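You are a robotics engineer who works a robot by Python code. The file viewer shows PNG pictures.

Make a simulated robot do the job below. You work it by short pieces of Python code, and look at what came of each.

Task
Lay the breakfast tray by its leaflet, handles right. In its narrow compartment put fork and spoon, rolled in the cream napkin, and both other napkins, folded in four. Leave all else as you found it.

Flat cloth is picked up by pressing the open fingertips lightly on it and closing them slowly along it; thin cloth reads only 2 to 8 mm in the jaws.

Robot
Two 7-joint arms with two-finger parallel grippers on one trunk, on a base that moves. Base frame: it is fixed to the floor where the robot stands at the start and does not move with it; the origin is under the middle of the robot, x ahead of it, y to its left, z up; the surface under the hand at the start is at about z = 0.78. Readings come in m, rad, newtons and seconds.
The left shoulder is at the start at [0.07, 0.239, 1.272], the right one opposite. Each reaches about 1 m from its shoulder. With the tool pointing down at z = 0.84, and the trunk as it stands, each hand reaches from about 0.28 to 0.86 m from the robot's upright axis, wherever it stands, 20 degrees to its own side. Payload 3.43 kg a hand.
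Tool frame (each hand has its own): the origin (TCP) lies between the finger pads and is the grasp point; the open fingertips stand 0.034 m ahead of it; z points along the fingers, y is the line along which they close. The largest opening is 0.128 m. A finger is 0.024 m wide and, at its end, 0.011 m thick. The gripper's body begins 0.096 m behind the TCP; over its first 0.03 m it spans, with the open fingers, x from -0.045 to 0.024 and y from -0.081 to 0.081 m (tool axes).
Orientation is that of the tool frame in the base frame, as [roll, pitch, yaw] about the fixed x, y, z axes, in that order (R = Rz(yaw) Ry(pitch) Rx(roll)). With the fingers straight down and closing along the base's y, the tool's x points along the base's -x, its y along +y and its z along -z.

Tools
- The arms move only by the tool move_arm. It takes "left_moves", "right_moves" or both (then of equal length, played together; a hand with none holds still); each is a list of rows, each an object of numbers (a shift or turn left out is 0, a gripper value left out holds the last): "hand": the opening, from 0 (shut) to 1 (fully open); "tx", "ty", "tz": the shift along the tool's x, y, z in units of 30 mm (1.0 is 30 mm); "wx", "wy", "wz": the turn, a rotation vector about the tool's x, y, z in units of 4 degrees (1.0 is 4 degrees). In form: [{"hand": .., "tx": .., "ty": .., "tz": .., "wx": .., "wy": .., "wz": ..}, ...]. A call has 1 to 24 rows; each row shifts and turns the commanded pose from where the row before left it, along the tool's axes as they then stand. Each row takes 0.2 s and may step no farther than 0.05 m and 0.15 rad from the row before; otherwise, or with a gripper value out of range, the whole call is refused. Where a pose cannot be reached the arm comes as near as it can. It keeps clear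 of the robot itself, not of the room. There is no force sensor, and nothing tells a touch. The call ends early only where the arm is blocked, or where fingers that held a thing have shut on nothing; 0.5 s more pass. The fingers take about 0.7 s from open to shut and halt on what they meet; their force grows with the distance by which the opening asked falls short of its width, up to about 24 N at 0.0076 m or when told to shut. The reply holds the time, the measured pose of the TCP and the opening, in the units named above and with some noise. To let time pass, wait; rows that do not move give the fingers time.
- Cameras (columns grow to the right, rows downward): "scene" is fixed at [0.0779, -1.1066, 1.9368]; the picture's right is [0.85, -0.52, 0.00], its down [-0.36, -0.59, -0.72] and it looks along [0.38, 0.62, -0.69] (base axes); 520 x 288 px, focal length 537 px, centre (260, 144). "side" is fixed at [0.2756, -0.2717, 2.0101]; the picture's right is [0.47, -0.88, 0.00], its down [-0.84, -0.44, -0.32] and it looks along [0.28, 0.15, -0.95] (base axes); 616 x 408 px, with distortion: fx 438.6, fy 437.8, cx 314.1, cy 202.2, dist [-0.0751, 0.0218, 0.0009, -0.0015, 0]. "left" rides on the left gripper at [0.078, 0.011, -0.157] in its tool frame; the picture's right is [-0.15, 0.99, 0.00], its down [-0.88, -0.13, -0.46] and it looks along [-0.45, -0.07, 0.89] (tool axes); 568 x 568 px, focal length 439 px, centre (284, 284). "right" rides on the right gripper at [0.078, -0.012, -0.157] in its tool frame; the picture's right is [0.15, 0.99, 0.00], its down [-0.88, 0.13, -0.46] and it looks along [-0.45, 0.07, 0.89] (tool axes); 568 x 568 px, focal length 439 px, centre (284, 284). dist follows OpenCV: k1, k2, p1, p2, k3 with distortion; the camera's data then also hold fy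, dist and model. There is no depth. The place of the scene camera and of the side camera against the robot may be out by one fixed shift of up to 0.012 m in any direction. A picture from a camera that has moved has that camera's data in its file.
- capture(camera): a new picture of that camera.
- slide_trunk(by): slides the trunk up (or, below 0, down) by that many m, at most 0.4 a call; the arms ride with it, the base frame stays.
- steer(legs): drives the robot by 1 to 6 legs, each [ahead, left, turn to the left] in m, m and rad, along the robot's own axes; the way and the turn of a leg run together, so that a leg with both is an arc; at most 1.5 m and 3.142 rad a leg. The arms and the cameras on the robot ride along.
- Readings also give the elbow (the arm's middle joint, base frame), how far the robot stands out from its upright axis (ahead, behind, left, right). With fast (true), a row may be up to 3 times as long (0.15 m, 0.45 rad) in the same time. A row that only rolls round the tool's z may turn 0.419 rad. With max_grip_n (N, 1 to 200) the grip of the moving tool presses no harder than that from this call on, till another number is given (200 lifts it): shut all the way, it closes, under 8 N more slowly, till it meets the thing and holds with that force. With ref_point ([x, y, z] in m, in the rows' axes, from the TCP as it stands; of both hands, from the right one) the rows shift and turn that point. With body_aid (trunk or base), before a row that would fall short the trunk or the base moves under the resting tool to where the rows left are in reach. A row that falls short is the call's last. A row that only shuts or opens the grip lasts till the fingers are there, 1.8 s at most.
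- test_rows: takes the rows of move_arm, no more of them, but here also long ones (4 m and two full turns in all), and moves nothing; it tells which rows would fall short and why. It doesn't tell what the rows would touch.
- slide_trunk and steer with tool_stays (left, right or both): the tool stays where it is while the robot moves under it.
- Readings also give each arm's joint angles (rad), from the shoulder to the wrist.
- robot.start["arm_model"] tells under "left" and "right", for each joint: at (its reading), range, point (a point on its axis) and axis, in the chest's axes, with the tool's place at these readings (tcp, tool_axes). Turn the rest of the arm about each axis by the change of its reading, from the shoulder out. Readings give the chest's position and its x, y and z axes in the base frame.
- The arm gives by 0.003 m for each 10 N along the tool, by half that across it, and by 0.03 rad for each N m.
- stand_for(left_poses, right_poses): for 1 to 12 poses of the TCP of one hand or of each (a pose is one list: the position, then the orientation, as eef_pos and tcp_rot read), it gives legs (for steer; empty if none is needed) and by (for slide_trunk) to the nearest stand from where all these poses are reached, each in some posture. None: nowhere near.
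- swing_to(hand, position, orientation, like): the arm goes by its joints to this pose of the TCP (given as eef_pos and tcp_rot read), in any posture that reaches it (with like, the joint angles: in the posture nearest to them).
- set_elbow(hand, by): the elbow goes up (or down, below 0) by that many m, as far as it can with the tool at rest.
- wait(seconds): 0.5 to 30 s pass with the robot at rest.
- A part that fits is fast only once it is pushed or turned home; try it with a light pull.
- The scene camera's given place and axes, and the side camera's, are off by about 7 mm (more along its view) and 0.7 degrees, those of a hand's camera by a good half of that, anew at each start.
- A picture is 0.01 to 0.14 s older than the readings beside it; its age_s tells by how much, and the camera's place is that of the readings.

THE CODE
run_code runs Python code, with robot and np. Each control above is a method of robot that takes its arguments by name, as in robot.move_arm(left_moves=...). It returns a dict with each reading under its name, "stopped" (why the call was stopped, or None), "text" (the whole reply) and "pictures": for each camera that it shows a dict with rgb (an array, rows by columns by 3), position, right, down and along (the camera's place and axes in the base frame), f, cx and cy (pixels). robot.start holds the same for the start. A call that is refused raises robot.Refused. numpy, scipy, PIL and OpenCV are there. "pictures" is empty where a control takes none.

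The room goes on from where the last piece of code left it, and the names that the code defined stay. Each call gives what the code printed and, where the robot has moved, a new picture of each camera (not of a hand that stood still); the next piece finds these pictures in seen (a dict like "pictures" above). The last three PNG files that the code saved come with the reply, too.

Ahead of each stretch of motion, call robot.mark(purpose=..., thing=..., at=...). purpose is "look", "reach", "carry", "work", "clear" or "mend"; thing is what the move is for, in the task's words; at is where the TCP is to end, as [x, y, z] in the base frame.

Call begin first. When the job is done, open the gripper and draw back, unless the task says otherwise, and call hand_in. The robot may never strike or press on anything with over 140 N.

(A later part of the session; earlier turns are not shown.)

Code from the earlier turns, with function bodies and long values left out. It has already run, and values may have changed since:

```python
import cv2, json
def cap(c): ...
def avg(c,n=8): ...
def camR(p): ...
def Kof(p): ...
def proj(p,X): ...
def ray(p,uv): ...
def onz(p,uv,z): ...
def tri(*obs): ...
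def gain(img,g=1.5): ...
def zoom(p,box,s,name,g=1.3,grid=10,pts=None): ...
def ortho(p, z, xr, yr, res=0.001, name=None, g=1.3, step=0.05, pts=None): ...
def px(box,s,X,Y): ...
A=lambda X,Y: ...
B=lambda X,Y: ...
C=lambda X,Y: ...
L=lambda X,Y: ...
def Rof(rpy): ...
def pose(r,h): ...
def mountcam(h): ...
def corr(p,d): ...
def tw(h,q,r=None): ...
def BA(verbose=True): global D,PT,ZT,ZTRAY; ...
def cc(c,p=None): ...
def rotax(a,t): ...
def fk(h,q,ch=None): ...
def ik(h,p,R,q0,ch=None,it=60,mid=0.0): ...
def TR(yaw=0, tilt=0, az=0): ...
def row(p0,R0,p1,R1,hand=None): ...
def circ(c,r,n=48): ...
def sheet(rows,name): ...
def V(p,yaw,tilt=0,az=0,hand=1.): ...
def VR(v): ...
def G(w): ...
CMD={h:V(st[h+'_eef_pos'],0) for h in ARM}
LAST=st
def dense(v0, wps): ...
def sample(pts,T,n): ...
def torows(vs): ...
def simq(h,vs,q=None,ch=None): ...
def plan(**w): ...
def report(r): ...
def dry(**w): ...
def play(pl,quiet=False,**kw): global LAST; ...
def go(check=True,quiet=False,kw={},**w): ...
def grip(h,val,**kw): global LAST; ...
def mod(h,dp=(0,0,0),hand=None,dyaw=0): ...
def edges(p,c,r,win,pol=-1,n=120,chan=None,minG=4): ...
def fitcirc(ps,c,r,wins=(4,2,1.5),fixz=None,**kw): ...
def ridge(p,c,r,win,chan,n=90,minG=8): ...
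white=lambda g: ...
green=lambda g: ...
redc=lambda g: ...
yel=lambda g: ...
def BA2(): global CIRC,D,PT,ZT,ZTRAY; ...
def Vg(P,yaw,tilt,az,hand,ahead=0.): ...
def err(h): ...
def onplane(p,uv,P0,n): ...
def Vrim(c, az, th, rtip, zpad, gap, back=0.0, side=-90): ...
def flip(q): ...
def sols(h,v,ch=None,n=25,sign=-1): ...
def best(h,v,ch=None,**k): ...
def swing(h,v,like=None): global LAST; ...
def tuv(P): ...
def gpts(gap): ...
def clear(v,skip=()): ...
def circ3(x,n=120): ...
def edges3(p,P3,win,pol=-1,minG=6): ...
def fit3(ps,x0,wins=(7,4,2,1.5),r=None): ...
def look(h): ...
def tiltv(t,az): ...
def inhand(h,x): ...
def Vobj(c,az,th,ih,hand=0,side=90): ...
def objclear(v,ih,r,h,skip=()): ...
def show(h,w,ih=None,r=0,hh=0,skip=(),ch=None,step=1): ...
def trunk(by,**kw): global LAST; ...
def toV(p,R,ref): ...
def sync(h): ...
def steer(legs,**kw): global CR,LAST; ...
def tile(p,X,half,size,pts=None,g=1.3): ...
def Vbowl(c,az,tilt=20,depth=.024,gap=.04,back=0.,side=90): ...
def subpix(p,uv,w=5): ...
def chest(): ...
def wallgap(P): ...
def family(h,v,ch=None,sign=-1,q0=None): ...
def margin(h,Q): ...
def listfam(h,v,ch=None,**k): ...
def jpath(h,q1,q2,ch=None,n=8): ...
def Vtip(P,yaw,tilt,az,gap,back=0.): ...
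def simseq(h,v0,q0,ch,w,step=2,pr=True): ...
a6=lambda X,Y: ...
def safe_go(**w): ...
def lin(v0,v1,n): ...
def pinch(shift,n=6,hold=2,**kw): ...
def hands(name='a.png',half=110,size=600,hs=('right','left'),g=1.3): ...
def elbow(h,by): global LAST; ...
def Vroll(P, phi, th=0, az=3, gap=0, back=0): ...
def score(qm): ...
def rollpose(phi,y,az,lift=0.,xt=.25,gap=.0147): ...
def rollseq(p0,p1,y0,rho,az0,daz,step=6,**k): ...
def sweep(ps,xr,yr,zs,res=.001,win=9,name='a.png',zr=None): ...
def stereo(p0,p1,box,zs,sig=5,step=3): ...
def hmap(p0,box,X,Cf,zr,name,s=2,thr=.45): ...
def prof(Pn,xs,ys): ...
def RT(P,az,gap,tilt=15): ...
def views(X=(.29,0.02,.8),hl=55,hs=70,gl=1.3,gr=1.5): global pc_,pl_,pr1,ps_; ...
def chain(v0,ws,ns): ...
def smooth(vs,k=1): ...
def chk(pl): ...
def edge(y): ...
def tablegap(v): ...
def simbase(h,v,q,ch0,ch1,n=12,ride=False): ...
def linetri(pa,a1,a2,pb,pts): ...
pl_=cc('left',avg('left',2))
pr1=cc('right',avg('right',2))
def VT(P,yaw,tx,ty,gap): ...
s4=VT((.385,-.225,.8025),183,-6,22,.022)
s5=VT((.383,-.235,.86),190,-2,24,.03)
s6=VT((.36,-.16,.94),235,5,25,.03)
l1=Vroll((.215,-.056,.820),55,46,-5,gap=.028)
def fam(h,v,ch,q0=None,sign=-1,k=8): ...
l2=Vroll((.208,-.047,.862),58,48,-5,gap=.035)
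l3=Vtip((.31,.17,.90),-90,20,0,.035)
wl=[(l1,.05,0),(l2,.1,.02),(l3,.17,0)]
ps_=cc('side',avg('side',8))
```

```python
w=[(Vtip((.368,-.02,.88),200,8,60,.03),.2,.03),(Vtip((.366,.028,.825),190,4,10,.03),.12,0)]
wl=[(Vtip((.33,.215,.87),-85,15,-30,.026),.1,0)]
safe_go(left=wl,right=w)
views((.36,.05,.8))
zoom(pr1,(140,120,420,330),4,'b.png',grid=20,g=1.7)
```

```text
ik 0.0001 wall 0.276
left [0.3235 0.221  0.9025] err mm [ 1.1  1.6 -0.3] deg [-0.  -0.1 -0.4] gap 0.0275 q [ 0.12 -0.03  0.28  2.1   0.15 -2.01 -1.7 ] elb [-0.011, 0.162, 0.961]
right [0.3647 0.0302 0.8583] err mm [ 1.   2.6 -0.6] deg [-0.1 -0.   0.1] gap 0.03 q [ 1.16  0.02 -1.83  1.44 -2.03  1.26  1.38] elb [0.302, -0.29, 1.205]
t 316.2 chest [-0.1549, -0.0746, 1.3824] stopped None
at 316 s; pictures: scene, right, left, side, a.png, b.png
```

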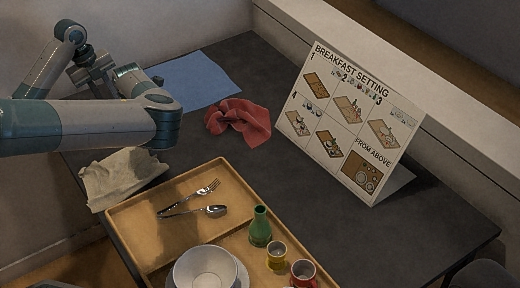

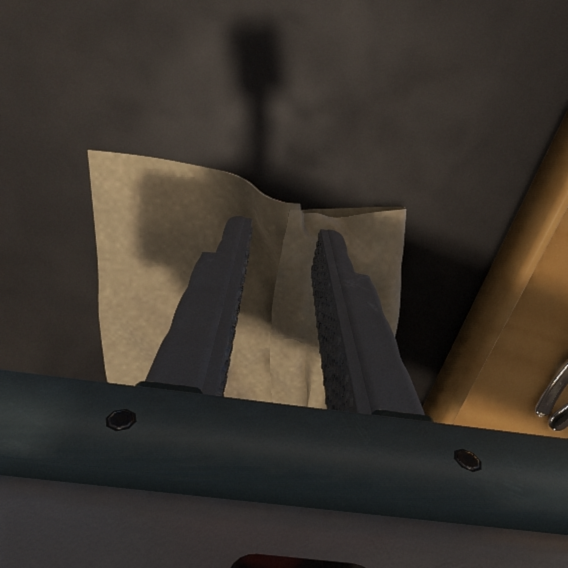

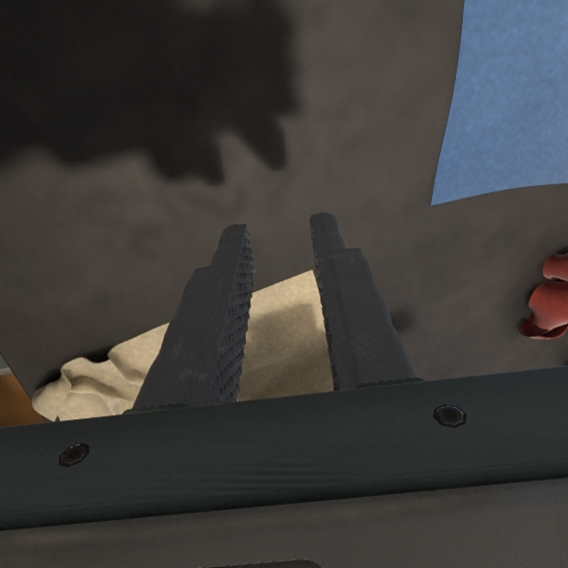

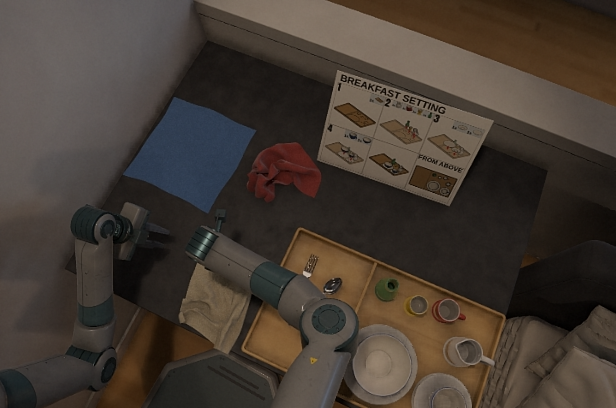

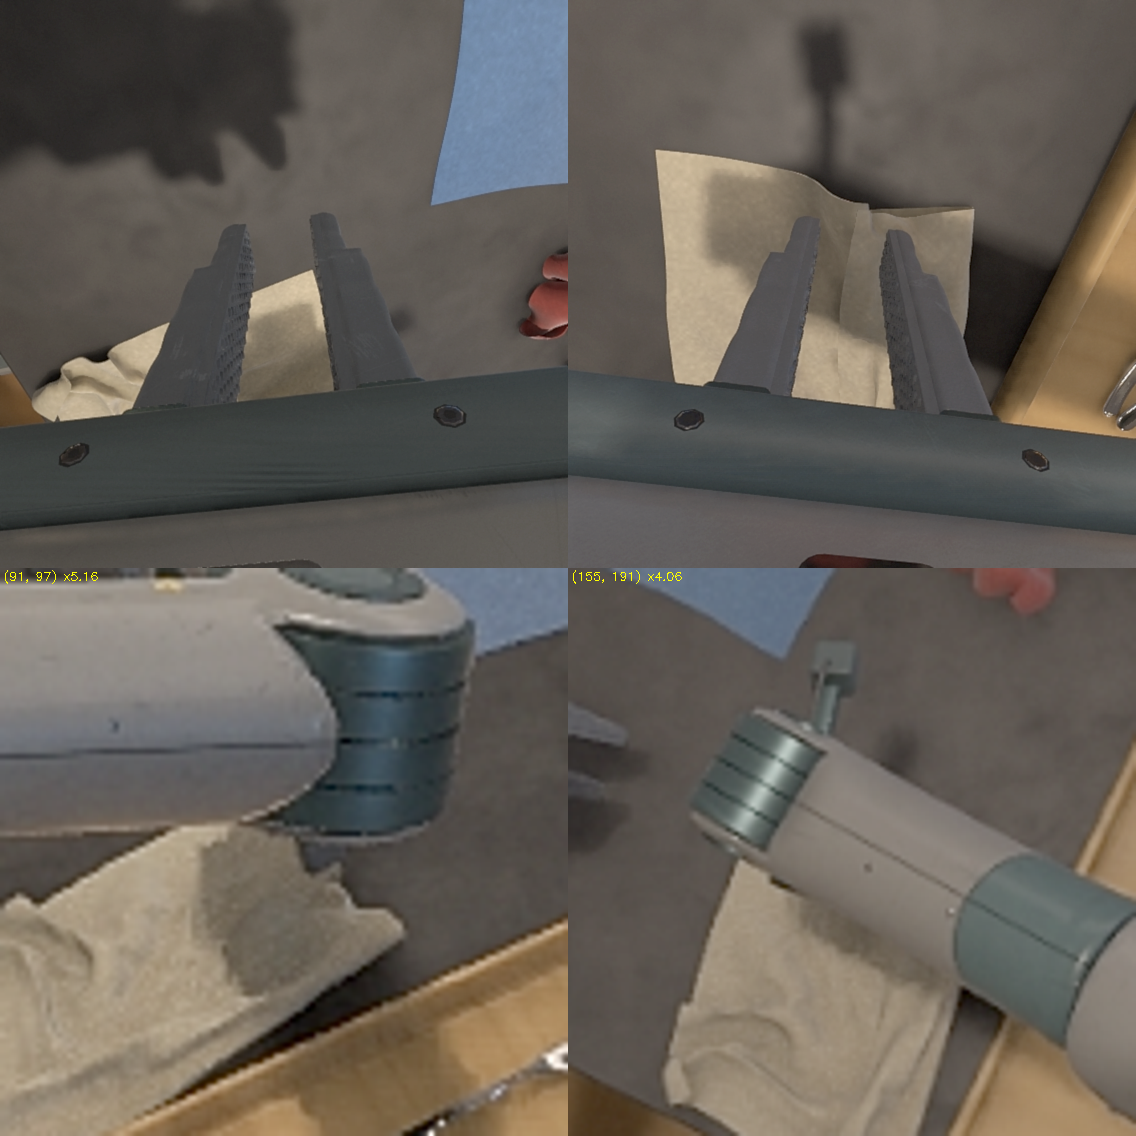

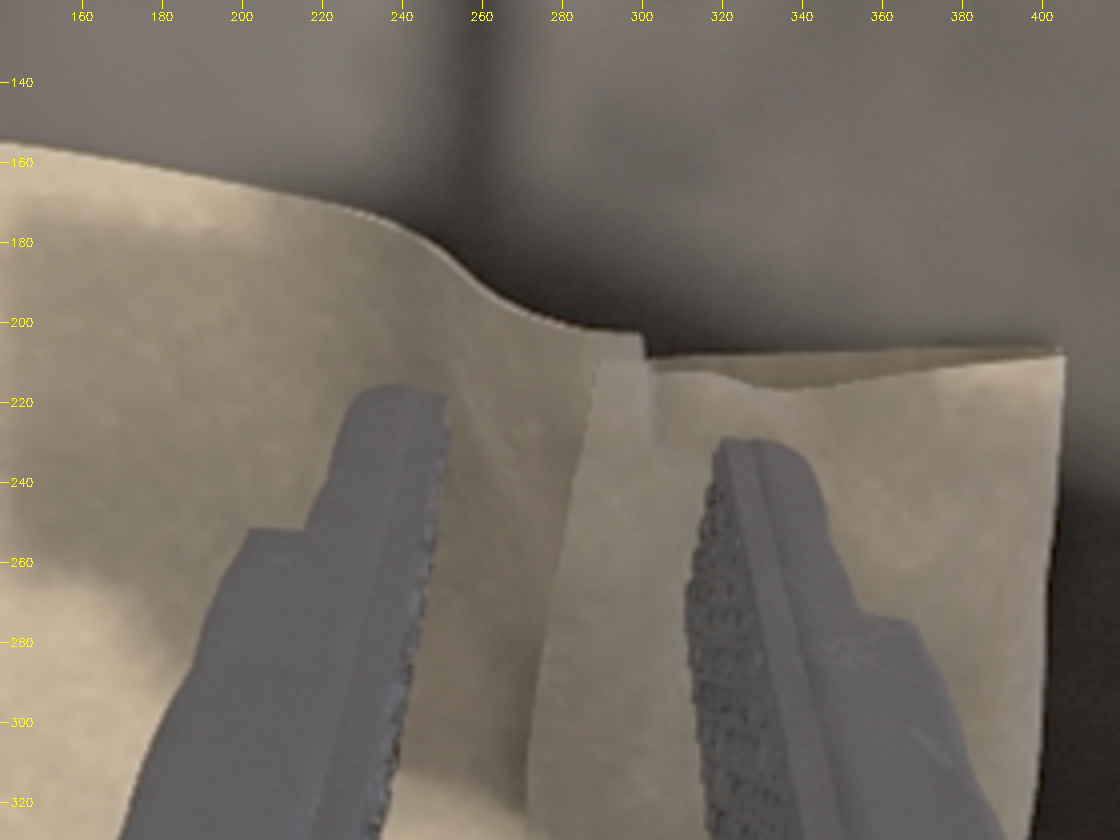

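```python
A_=onz(pr1,(88,150),.7795); A2=onz(pr1,(170,159.5),.7795); A3=onz(pr1,(97,270),.7795); print(A_,A2,A3)
def unit(a): a=np.asarray(a,float); return a/np.linalg.norm(a)
def PIN(c,e_in,e_al,yaw_near,gap=.026,onto=.005,along=.014,z=.7795,tx=0,ty=0):
    e_in=np.r_[unit(e_in[:2]),0]; e_al=np.r_[unit(e_al[:2]),0]
    P=np.r_[c[:2],z]+e_al*along+e_in*(onto+gap/2)
    yaw=np.degrees(np.arctan2(e_in[1],e_in[0]))-90; yaw+=180*np.round((yaw_near-yaw)/180)
    return VT(P,yaw,tx,ty,gap),e_in*gap/2*.9
def up(v,dz,dp=(0,0)): v=v.copy(); v[2]+=dz; v[:2]+=dp; return v
vA,shA=PIN(A_,A3-A_,A2-A_,-85); print(vA,shA)
wl=[(up(vA,.03,(-.003,.01)),.12,.012),(up(vA,.004),.06,0)]
w=[(Vtip((.37,-.085,.85),190,8,80,.026),.15,0)]
dry(left=wl+[(vA,.03,0)],right=w)
```

```text
[0.37205101 0.13909671 0.7795    ] [0.38119685 0.097404   0.7795    ] [0.30595244 0.12339622 0.7795    ]
[  0.35753803   0.12126204   0.8135     -76.63807818   0.
   0.           0.203125  ] [-0.01138328 -0.00270389  0.        ]
left rows 8 ik err 0.0002 qend [ 0.21  0.01 -0.14  1.69  0.04 -1.9  -1.19] elbow [0.03 0.17 0.97] elb y 0.17 0.2 z 0.96
right rows 8 ik err 0.0 qend [ 1.19  0.37 -1.79  1.7  -1.99  1.14  1.27] elbow [ 0.29 -0.43  1.23] elb y -0.43 -0.29 z 1.2
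every row is in reach
at 316 s; pictures: scene, side
```

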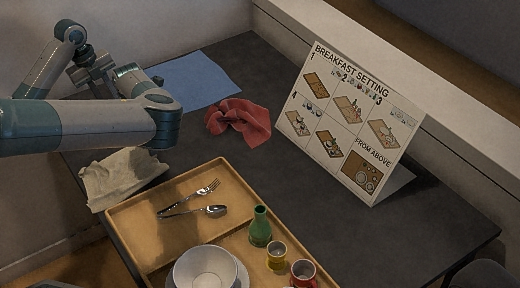

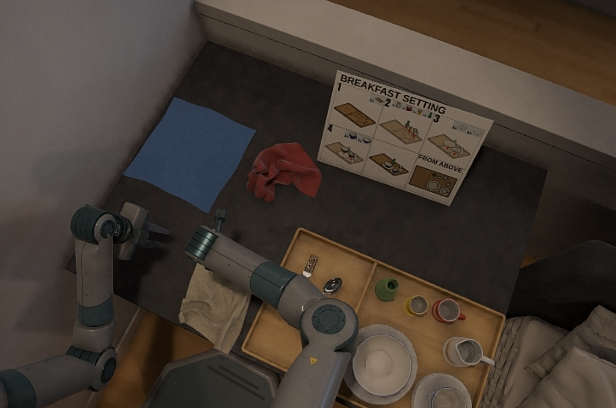

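```python
robot.mark(purpose='reach',thing='cream napkin',at=list(vA[:3]))
vA[:2]-=[.001,.0015]
safe_go(left=[(up(vA,.03,(-.003,.01)),.12,.012),(up(vA,.006),.06,.002),(vA,.03,0)],right=w)
pa=cc('left',avg('left',1))
pinch({'left':shA},max_grip_n=8)
pb=cc('left',avg('left',1)); pr1=cc('right',avg('right',1))
P,R=pose(LAST,'left'); X=P+R[:,2]*.03
sheet([[tile(pa,X,110,500),tile(pb,X,110,500),cv2.resize(gain(pr1['rgb'],1.4),(500,500))]],'a.png')
```

```text
ik 0.0002 wall 0.277
left [0.3579 0.1198 0.8153] err mm [1.4 0.  1.8] deg [ 0.  -0.  -0.2] gap 0.0265 q [ 0.2  -0.15  0.04  1.71 -0.17 -1.9  -1.41] elb [0.026, 0.101, 0.974]
right [ 0.3701 -0.0878  0.8834] err mm [ 0.9  1.9 -0.3] deg [-0.2 -0.1 -0.2] gap 0.0271 q [ 1.2   0.36 -1.8   1.71 -2.    1.15  1.29] elb [0.294, -0.433, 1.227]
t 319.0 chest [-0.1552, -0.0762, 1.3826] stopped None
left [0.3468 0.1173 0.8153] err mm [1.6 0.2 1.8] deg [-0.1 -0.2 -0.1] gap 0.0021 q [ 0.18 -0.16  0.04  1.74 -0.17 -1.9  -1.41] elb [0.015, 0.099, 0.972]
right [ 0.3701 -0.0873  0.8837] err mm [0.9 2.4 0. ] deg [-0.2 -0.1 -0.2] gap 0.0271 q [ 1.2   0.36 -1.8   1.71 -2.    1.15  1.29] elb [0.294, -0.432, 1.227]
t 320.7 chest [-0.1551, -0.0761, 1.3826] stopped None
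at 321 s; pictures: scene, right, left, side, a.png
```

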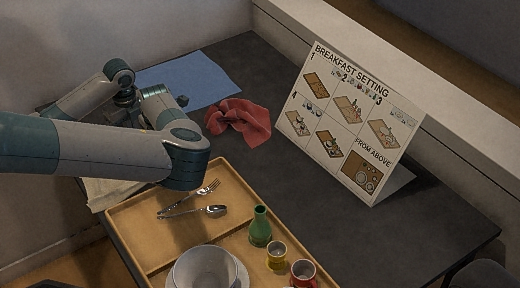

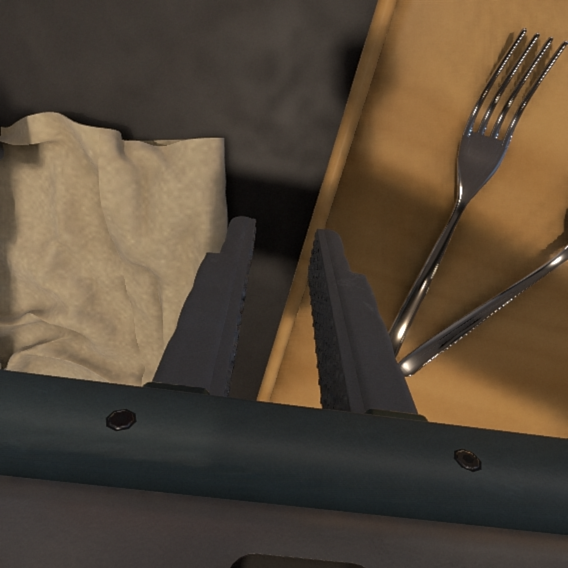

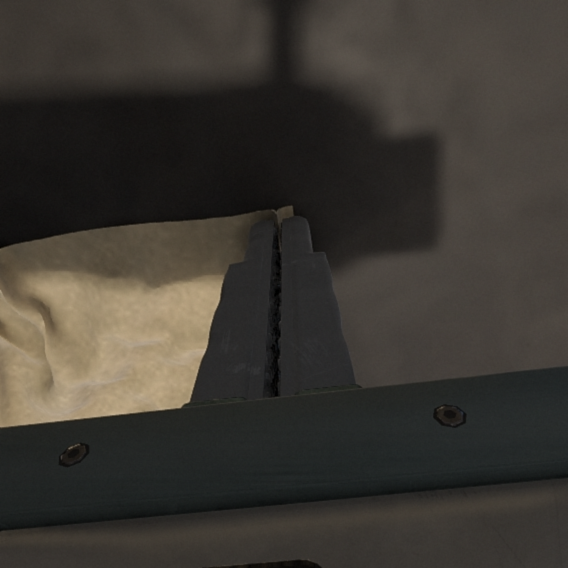

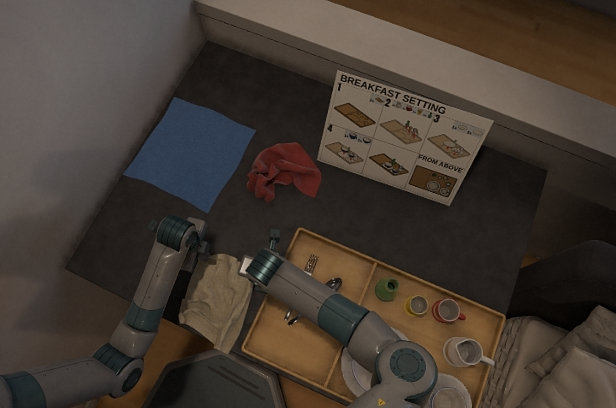

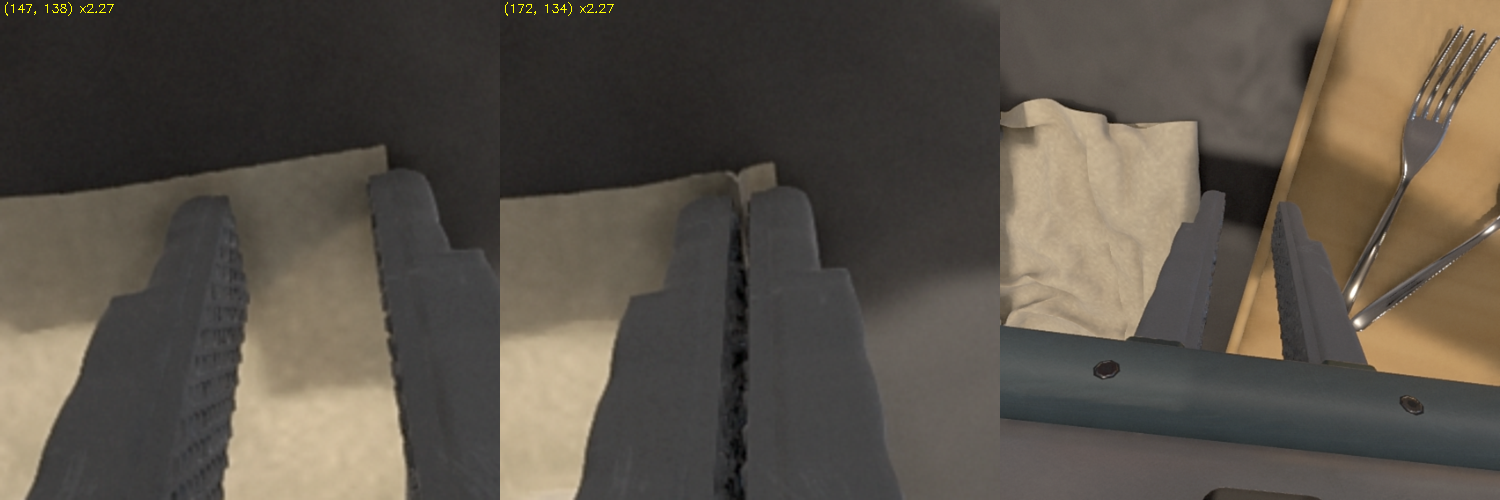

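```python
robot.mark(purpose='work',thing='cream napkin',at=[.36,.21,.82])
wl=[(VT((.348,.125,.79),-78,2,-3,0),.06,.005),(VT((.365,.197,.789),-85,10,-22,0),.1,0)]
safe_go(left=wl)
views((.34,.08,.8))
a=ortho(ps_,0.782,(0.10,0.46),(-0.12,0.26),0.0005,'b.png',g=1.8)
```

```text
ik 0.0 wall 0.3
left [0.3605 0.2101 0.8196] err mm [ 1.3  0.4 -0.4] deg [-0.2 -0.3  0. ] gap 0.0021 q [ 0.16 -0.    0.37  1.73  0.38 -1.83 -1.75] elb [0.009, 0.175, 0.965]
right [ 0.3701 -0.0868  0.8836] err mm [ 0.9  2.9 -0.1] deg [-0.2 -0.1 -0.2] gap 0.0271 q [ 1.2   0.36 -1.8   1.71 -2.    1.15  1.29] elb [0.294, -0.432, 1.227]
t 322.5 chest [-0.1548, -0.0753, 1.3828] stopped None
at 323 s; pictures: scene, left, side, a.png, b.png
```

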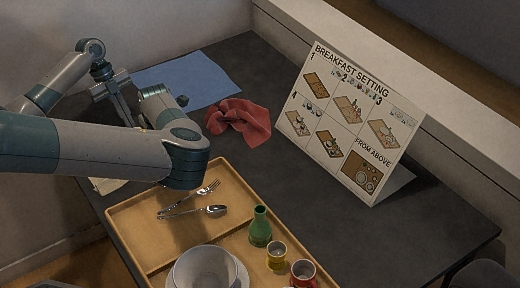

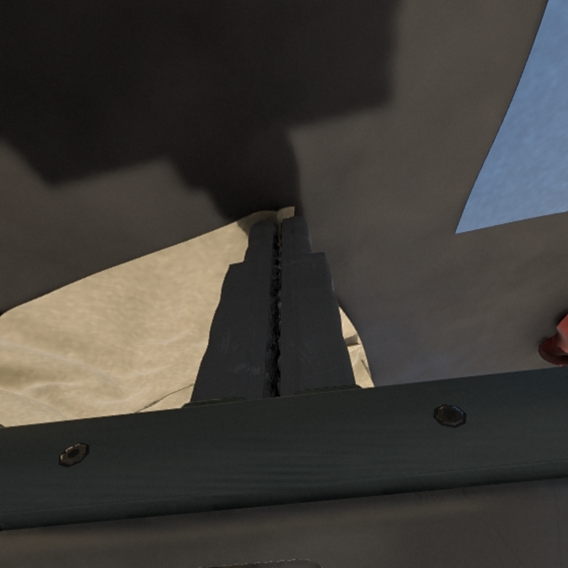

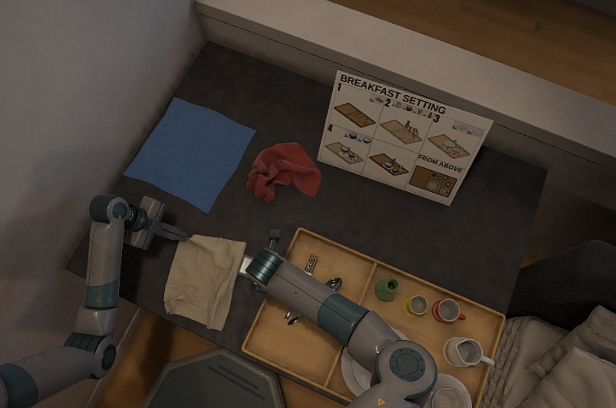

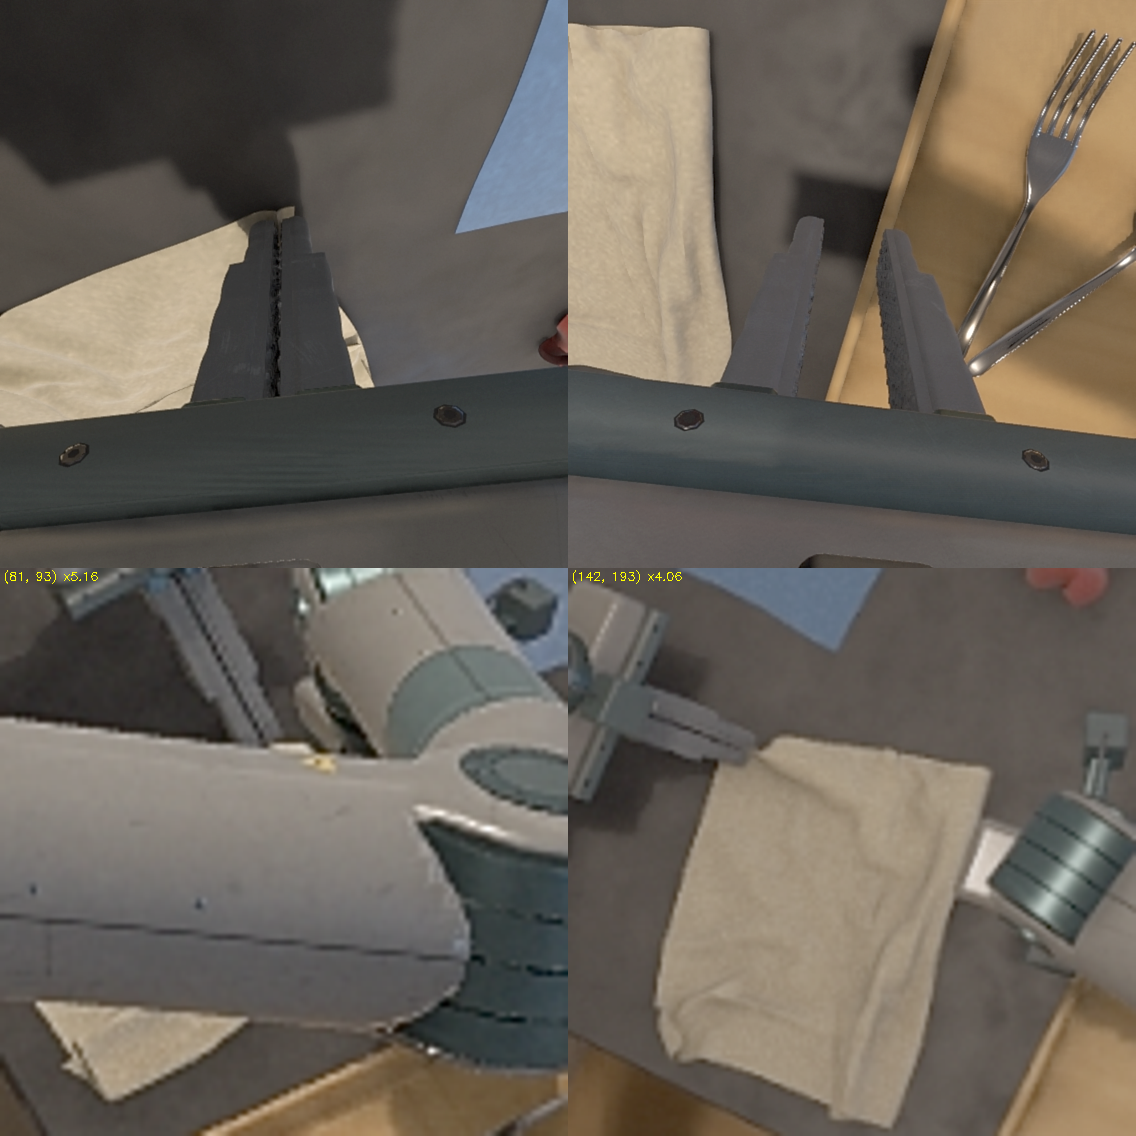

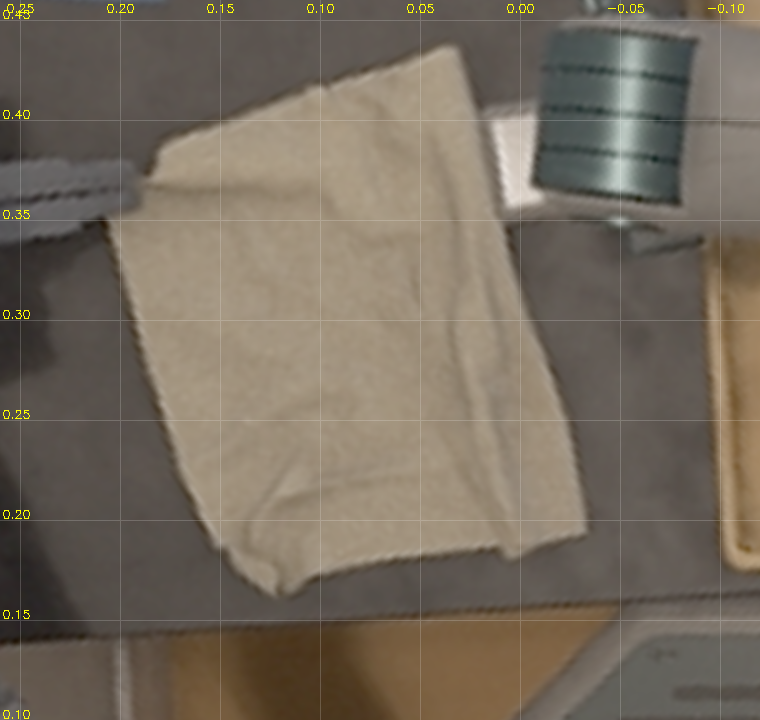

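```python
print(LAST['t'])
robot.mark(purpose='work',thing='cream napkin',at=[.41,.11,1.10])
wl=[(VT((.39,.15,.90),-88,28,-12,0),.18,.04),(VT((.425,.105,1.075),-90,55,-5,0),.18,0)]
w=[(VT((.39,-.12,.90),215,0,25,.04),.15,.02),(VT((.42,-.14,.925),268,2,56,.05),.15,0)]
simseq('left',CMD['left'],LAST['left_joint angles'],chest(),wl,step=3)
simseq('right',CMD['right'],LAST['right_joint angles'],chest(),w,step=3); print(clear(w[-1][0]))
safe_go(left=wl,right=w)
views((.40,.08,.9),hl=80,hs=100)
```

```text
322.5
[0.36 0.21 0.82] [ 0.17 -0.01  0.36  1.72  0.37 -1.83 -1.74] 0.0 elb [0.01 0.18 0.97] wall 0.3
[0.37 0.17 0.91] [ 0.11 -0.09  0.24  2.06  0.23 -1.78 -1.7 ] 0.0 elb [-0.01  0.13  0.96] wall 0.34
[0.38 0.14 1.  ] [ 0.09 -0.15  0.12  2.3   0.09 -1.7  -1.68] 0.0 elb [-0.02  0.1   0.96] wall 0.37
[0.4  0.11 1.09] [ 0.11 -0.2  -0.01  2.44 -0.07 -1.6  -1.68] 0.0 elb [-0.01  0.08  0.97] wall 0.4
[ 0.37 -0.09  0.88] [ 1.2   0.37 -1.8   1.7  -1.99  1.14  1.27] 0.0 elb [ 0.29 -0.43  1.23] wall 0.93
[ 0.39 -0.13  0.92] [ 1.23  0.56 -1.76  1.77 -1.82  0.91  0.7 ] 0.0 elb [ 0.27 -0.51  1.25] wall 1.01
[ 0.4  -0.15  0.93] [ 1.18  0.68 -1.71  1.74 -1.6   0.72  0.03] 0.0 elb [ 0.24 -0.56  1.24] wall 1.05
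[ 0.41 -0.16  0.94] [ 1.03  0.75 -1.55  1.66 -1.29  0.65 -0.75] 0.0 elb [ 0.2  -0.58  1.21] wall 1.07
[ 0.42 -0.17  0.94] [ 0.9   0.76 -1.38  1.58 -1.1   0.7  -1.27] 0.0 elb [ 0.18 -0.58  1.18] wall 1.07
('vneck', 100.4, 'zf', 0.9161, 'zb', 0.9603)
ik 0.0 wall 0.3
left [0.3973 0.1079 1.0939] err mm [ 0.1  0.4 -0.5] deg [-0.2 -0.2 -0. ] gap 0.0021 q [ 0.12 -0.15 -0.04  2.45 -0.05 -1.61 -1.62] elb [-0.009, 0.1, 0.965]
right [ 0.4194 -0.1659  0.9442] err mm [0.4 2.3 0.2] deg [-0.1  0.   0. ] gap 0.0502 q [ 0.89  0.76 -1.36  1.6  -1.14  0.7  -1.23] elb [0.176, -0.585, 1.177]
t 326.1 chest [-0.1553, -0.077, 1.3816] stopped None
at 327 s; pictures: scene, right, left, side, a.png
```

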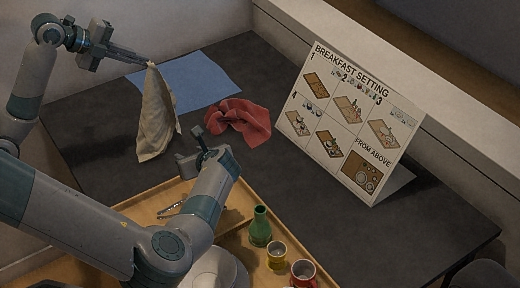

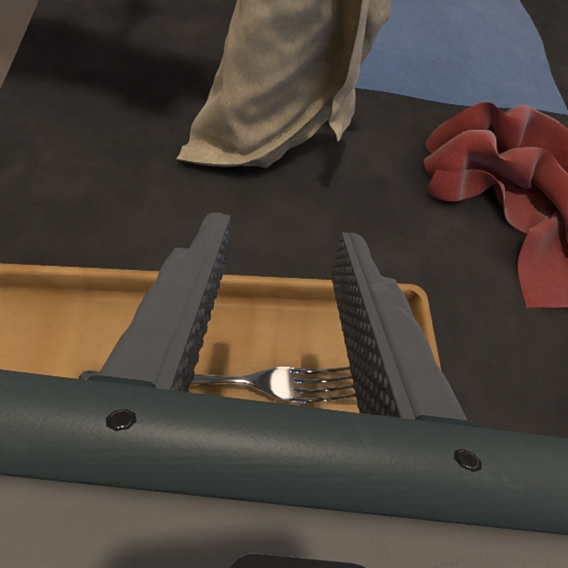

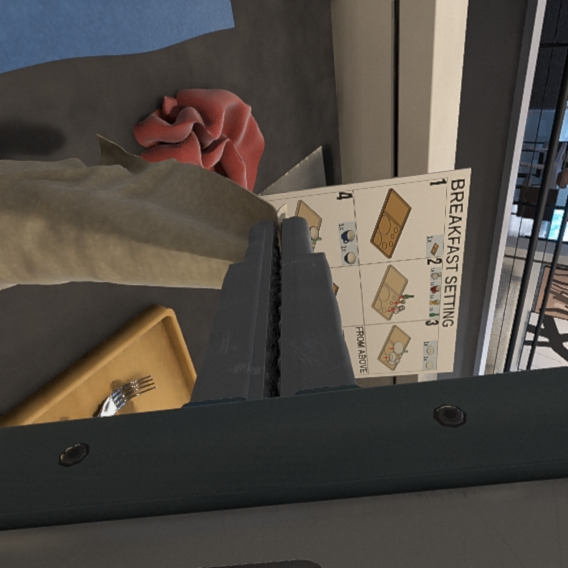

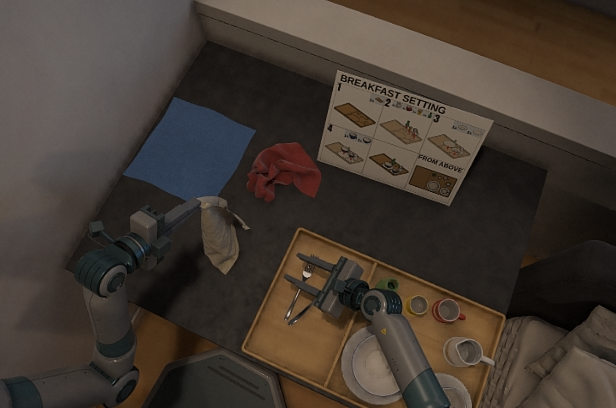

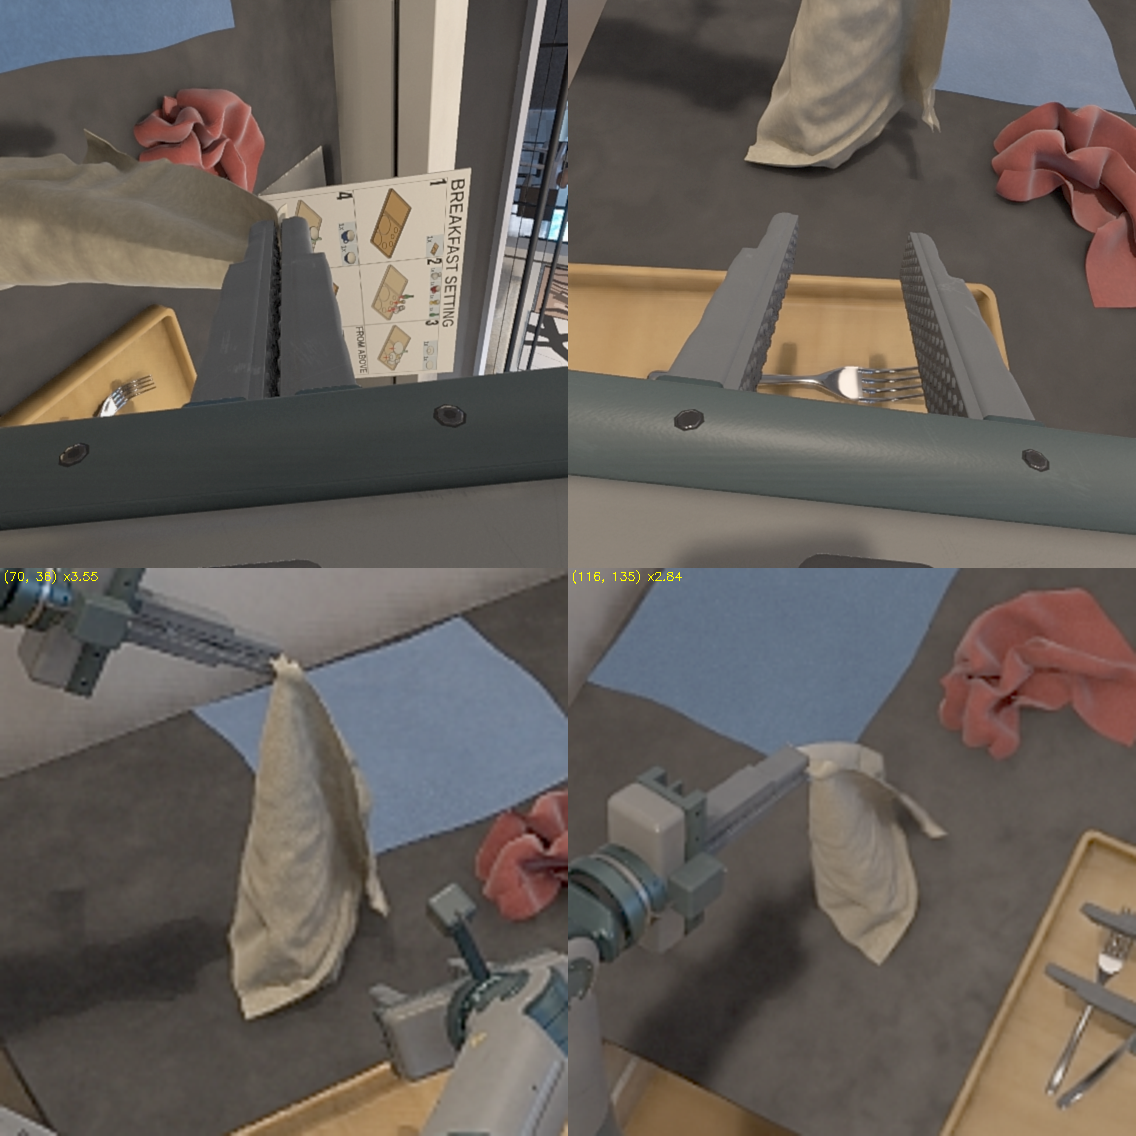

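```python
pr1=cc('right',avg('right',3)); pl_=cc('left',avg('left',2)); pc_=cc('scene',avg('scene',4)); ps_=cc('side',avg('side',4))
zoom(pr1,(160,0,420,190),4.5,'a.png',grid=20,g=1.6)
zoom(pc_,(125,50,200,170),8,'b.png',grid=10,g=1.5)
zoom(ps_,(185,185,265,285),9,'c.png',grid=10,g=1.9)
```

```text
at 330 s; pictures: a.png, b.png, c.png
```

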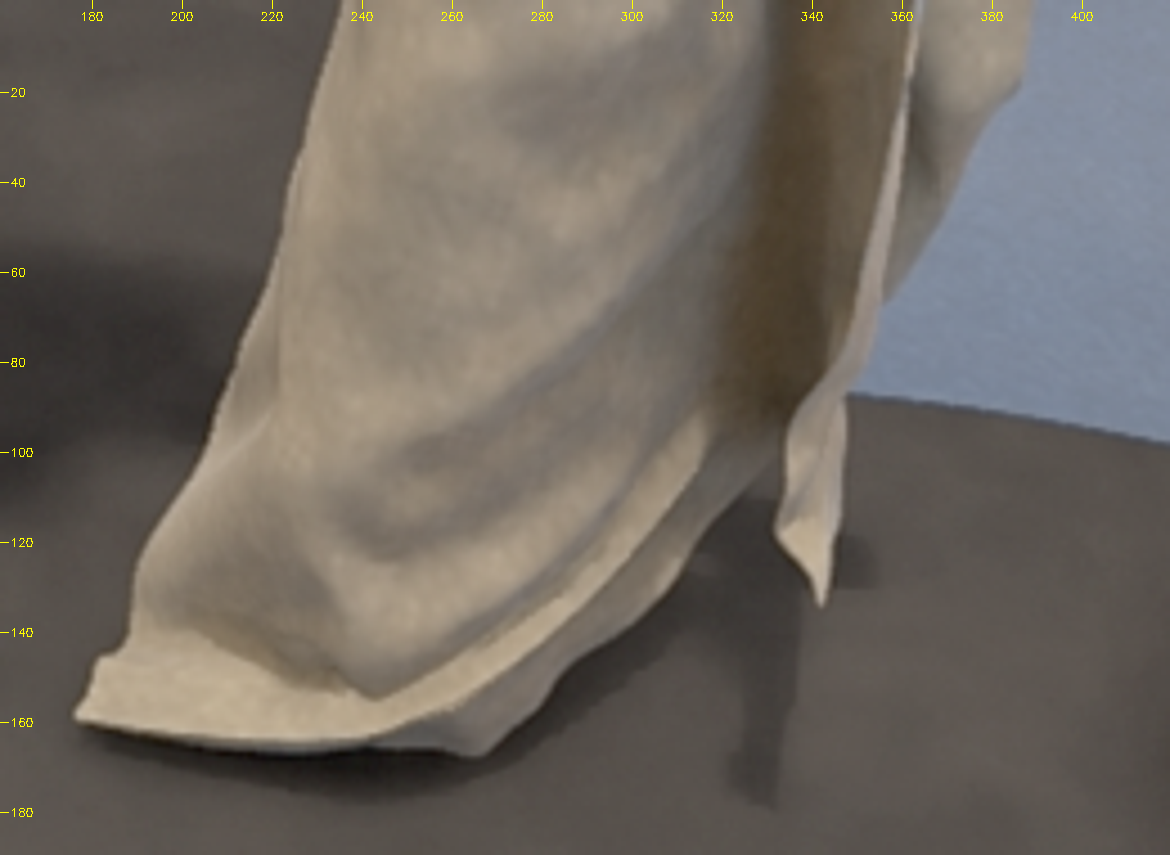

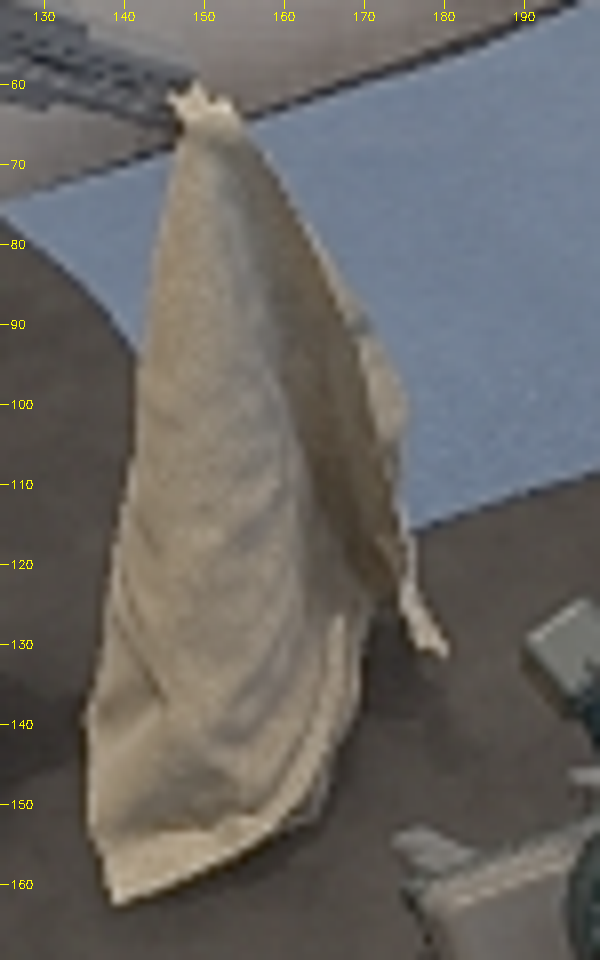

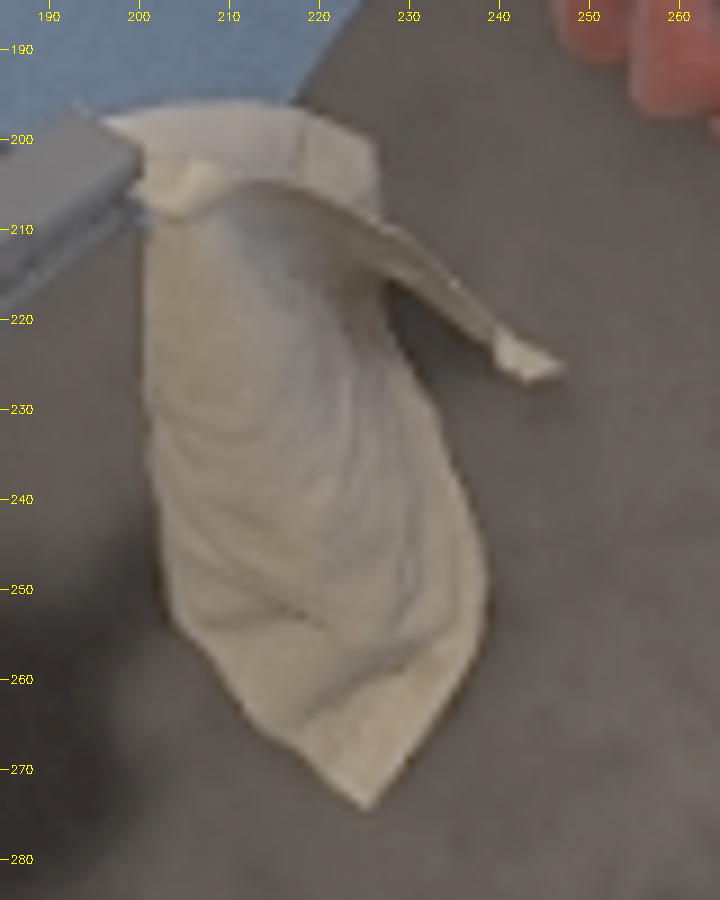

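```python
C_,e=tri((pr1,(342,134)),(pc_,(180.5,131.5)),(ps_,(247,225.5))); print(C_,e)
C2,e=tri((pr1,(342,112)),(pc_,(176.5,124.5)),(ps_,(240.5,222))); print(C2,e)
tgt=C_+unit(C2-C_)*.022; print(tgt)
g0=VT(tgt+[0,-.03,.028],268,2,48,.05); g1=VT(tgt+[0,.004,-.004],268,2,48,.05)
w=[(g0,.15,.02),(g1,.08,0)]
dry(right=w)
```

```text
[0.47256501 0.03971689 0.83963402] [array([-0.3, -0.9]), array([0.2, 0.2]), array([-0., -0.])]
[0.47063905 0.05828542 0.85030545] [array([ 0.3, -4.7]), array([0.7, 1.2]), array([-0.2, -0. ])]
[0.47059453 0.0587146  0.8505521 ]
right rows 9 ik err 0.0001 qend [ 0.98  0.24 -1.53  1.16 -1.35  0.62 -1.01] elbow [ 0.26 -0.38  1.15] elb y -0.58 -0.38 z 1.15
every row is in reach
at 330 s; pictures: scene, side
```

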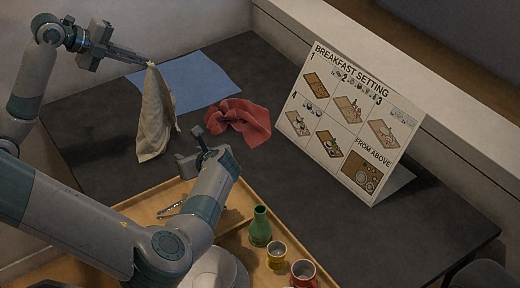

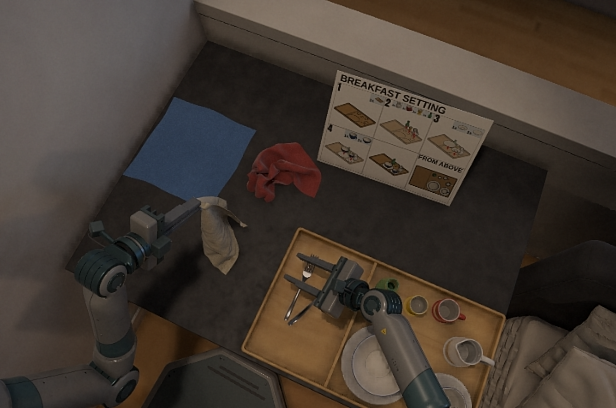

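```python
robot.mark(purpose='reach',thing='cream napkin',at=[.471,.033,.865])
tg=np.array([.4712,.061,.849])
g0=VT(tg+[0,-.05,.025],268,2,62,.05); g1=VT(tg+[0,-.002,0],268,2,62,.045)
print(clear(g1)); go(right=[(g0,.15,.02),(g1,.08,0)])
pr1=cc('right',avg('right',2)); pc_=cc('scene',avg('scene',2)); ps_=cc('side',avg('side',2))
sheet([[tile(pr1,tg,130,520,g=1.6),tile(pc_,tg,35,520,g=1.5),tile(ps_,tg,35,520,g=1.8)]],'a.png')
```

```text
('rim3', 61.1, 'zf', 0.8393, 'zb', 0.8701)
left [0.3973 0.1088 1.0938] err mm [ 0.1  1.3 -0.6] deg [-0.2 -0.2 -0. ] gap 0.0021 q [ 0.12 -0.15 -0.04  2.46 -0.05 -1.61 -1.62] elb [-0.01, 0.1, 0.965]
right [0.4706 0.0317 0.8645] err mm [ 0.4  2.7 -0.4] deg [-0.  -0.1  0. ] gap 0.0441 q [ 0.82  0.25 -1.3   1.05 -1.07  0.69 -1.46] elb [0.226, -0.388, 1.098]
t 333.0 chest [-0.1551, -0.0759, 1.3817] stopped None
at 333 s; pictures: scene, right, side, a.png
```

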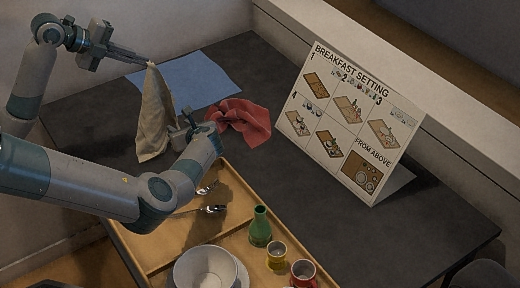

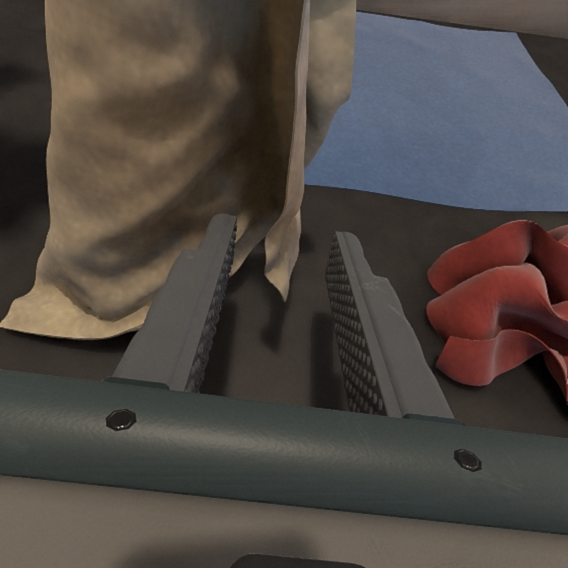

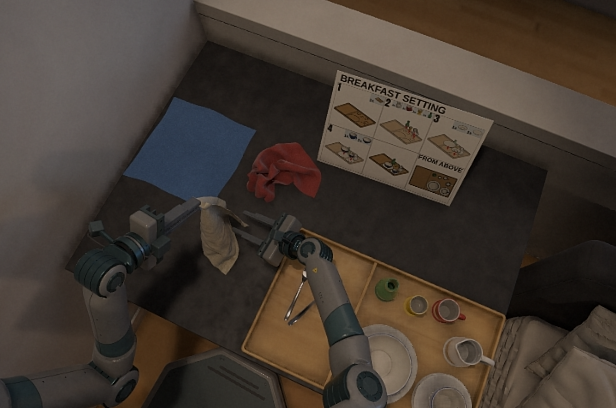

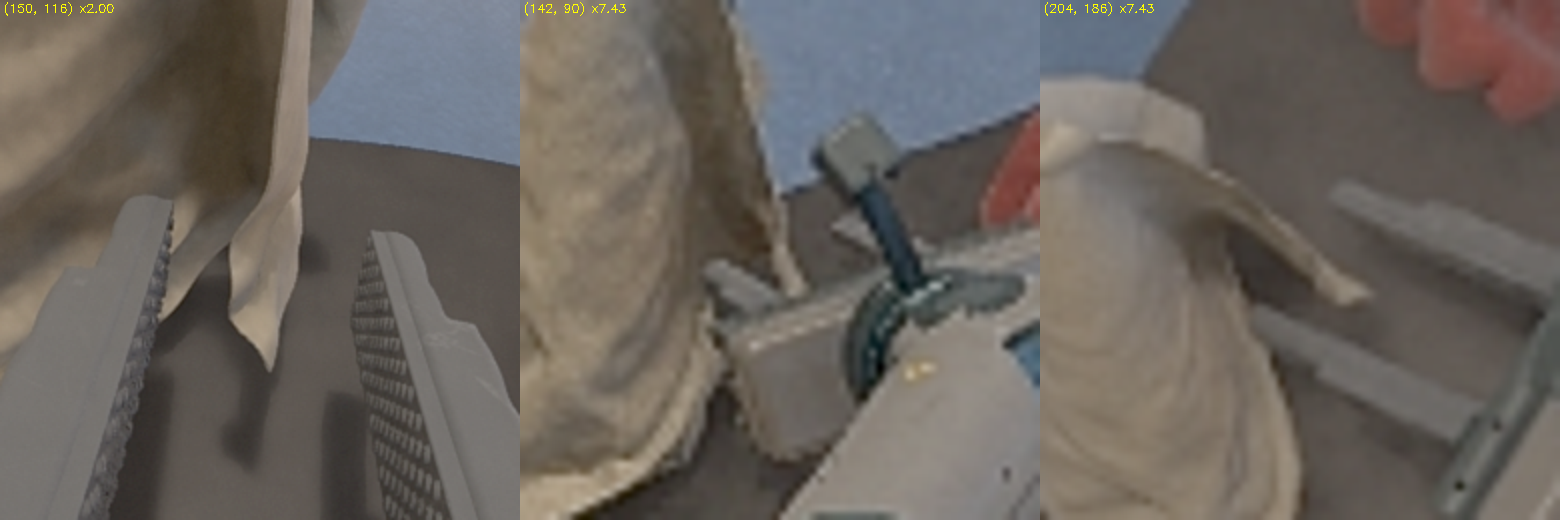

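```python
grip('right',0,max_grip_n=8)
print(LAST['right_finger_gap'])
HL=VT((.475,.205,1.055),-90,48,0,0); HR=VT((.475,-.052,1.055),270,20,10,0)
wl=[(VT((.45,.16,1.07),-90,52,-3,0),.1,.03),(HL,.1,0)]
w=[(VT((.473,-.01,.93),268,8,38,0),.18,.04),(HR,.18,0)]
simseq('left',CMD['left'],LAST['left_joint angles'],chest(),wl,step=3)
simseq('right',CMD['right'],LAST['right_joint angles'],chest(),w,step=3)
pl=plan(left=wl,right=w)
def tips(vs): return np.array([v[:3]+VR(v)[:,2]*.034 for v in vs])
print(np.linalg.norm(tips(pl['left'])-tips(pl['right']),axis=1).round(3))
```

```text
gap 0.0019 None
0.0019
[0.4  0.11 1.09] [ 0.12 -0.15 -0.05  2.44 -0.06 -1.61 -1.62] 0.0 elb [-0.01  0.1   0.97] wall 0.38
[0.42 0.16 1.09] [ 0.2  -0.07  0.06  2.37  0.03 -1.67 -1.64] 0.0 elb [0.03 0.14 0.97] wall 0.34
[0.45 0.2  1.08] [ 0.27  0.    0.12  2.26  0.07 -1.7  -1.67] 0.0 elb [0.06 0.17 0.98] wall 0.31
[0.47 0.03 0.86] [ 0.81  0.25 -1.29  1.04 -1.07  0.7  -1.47] 0.0 elb [ 0.23 -0.39  1.1 ] wall 0.88
[ 0.47 -0.03  0.95] [ 1.28  0.41 -1.82  1.54 -1.63  0.53 -0.47] 0.0 elb [ 0.3  -0.46  1.26] wall 0.95
[ 0.46 -0.05  1.05] [ 1.61  0.35 -1.94  1.79 -1.94  0.9   0.05] 0.0 elb [ 0.33 -0.43  1.39] wall 0.93
[ 0.46 -0.06  1.09] [ 1.7   0.3  -1.95  1.83 -1.93  1.04  0.1 ] 0.0 elb [ 0.33 -0.41  1.42] wall 0.91
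[0.235 0.219 0.212 0.212 0.214 0.221 0.235 0.257]
at 336 s; pictures: scene, right, side
```

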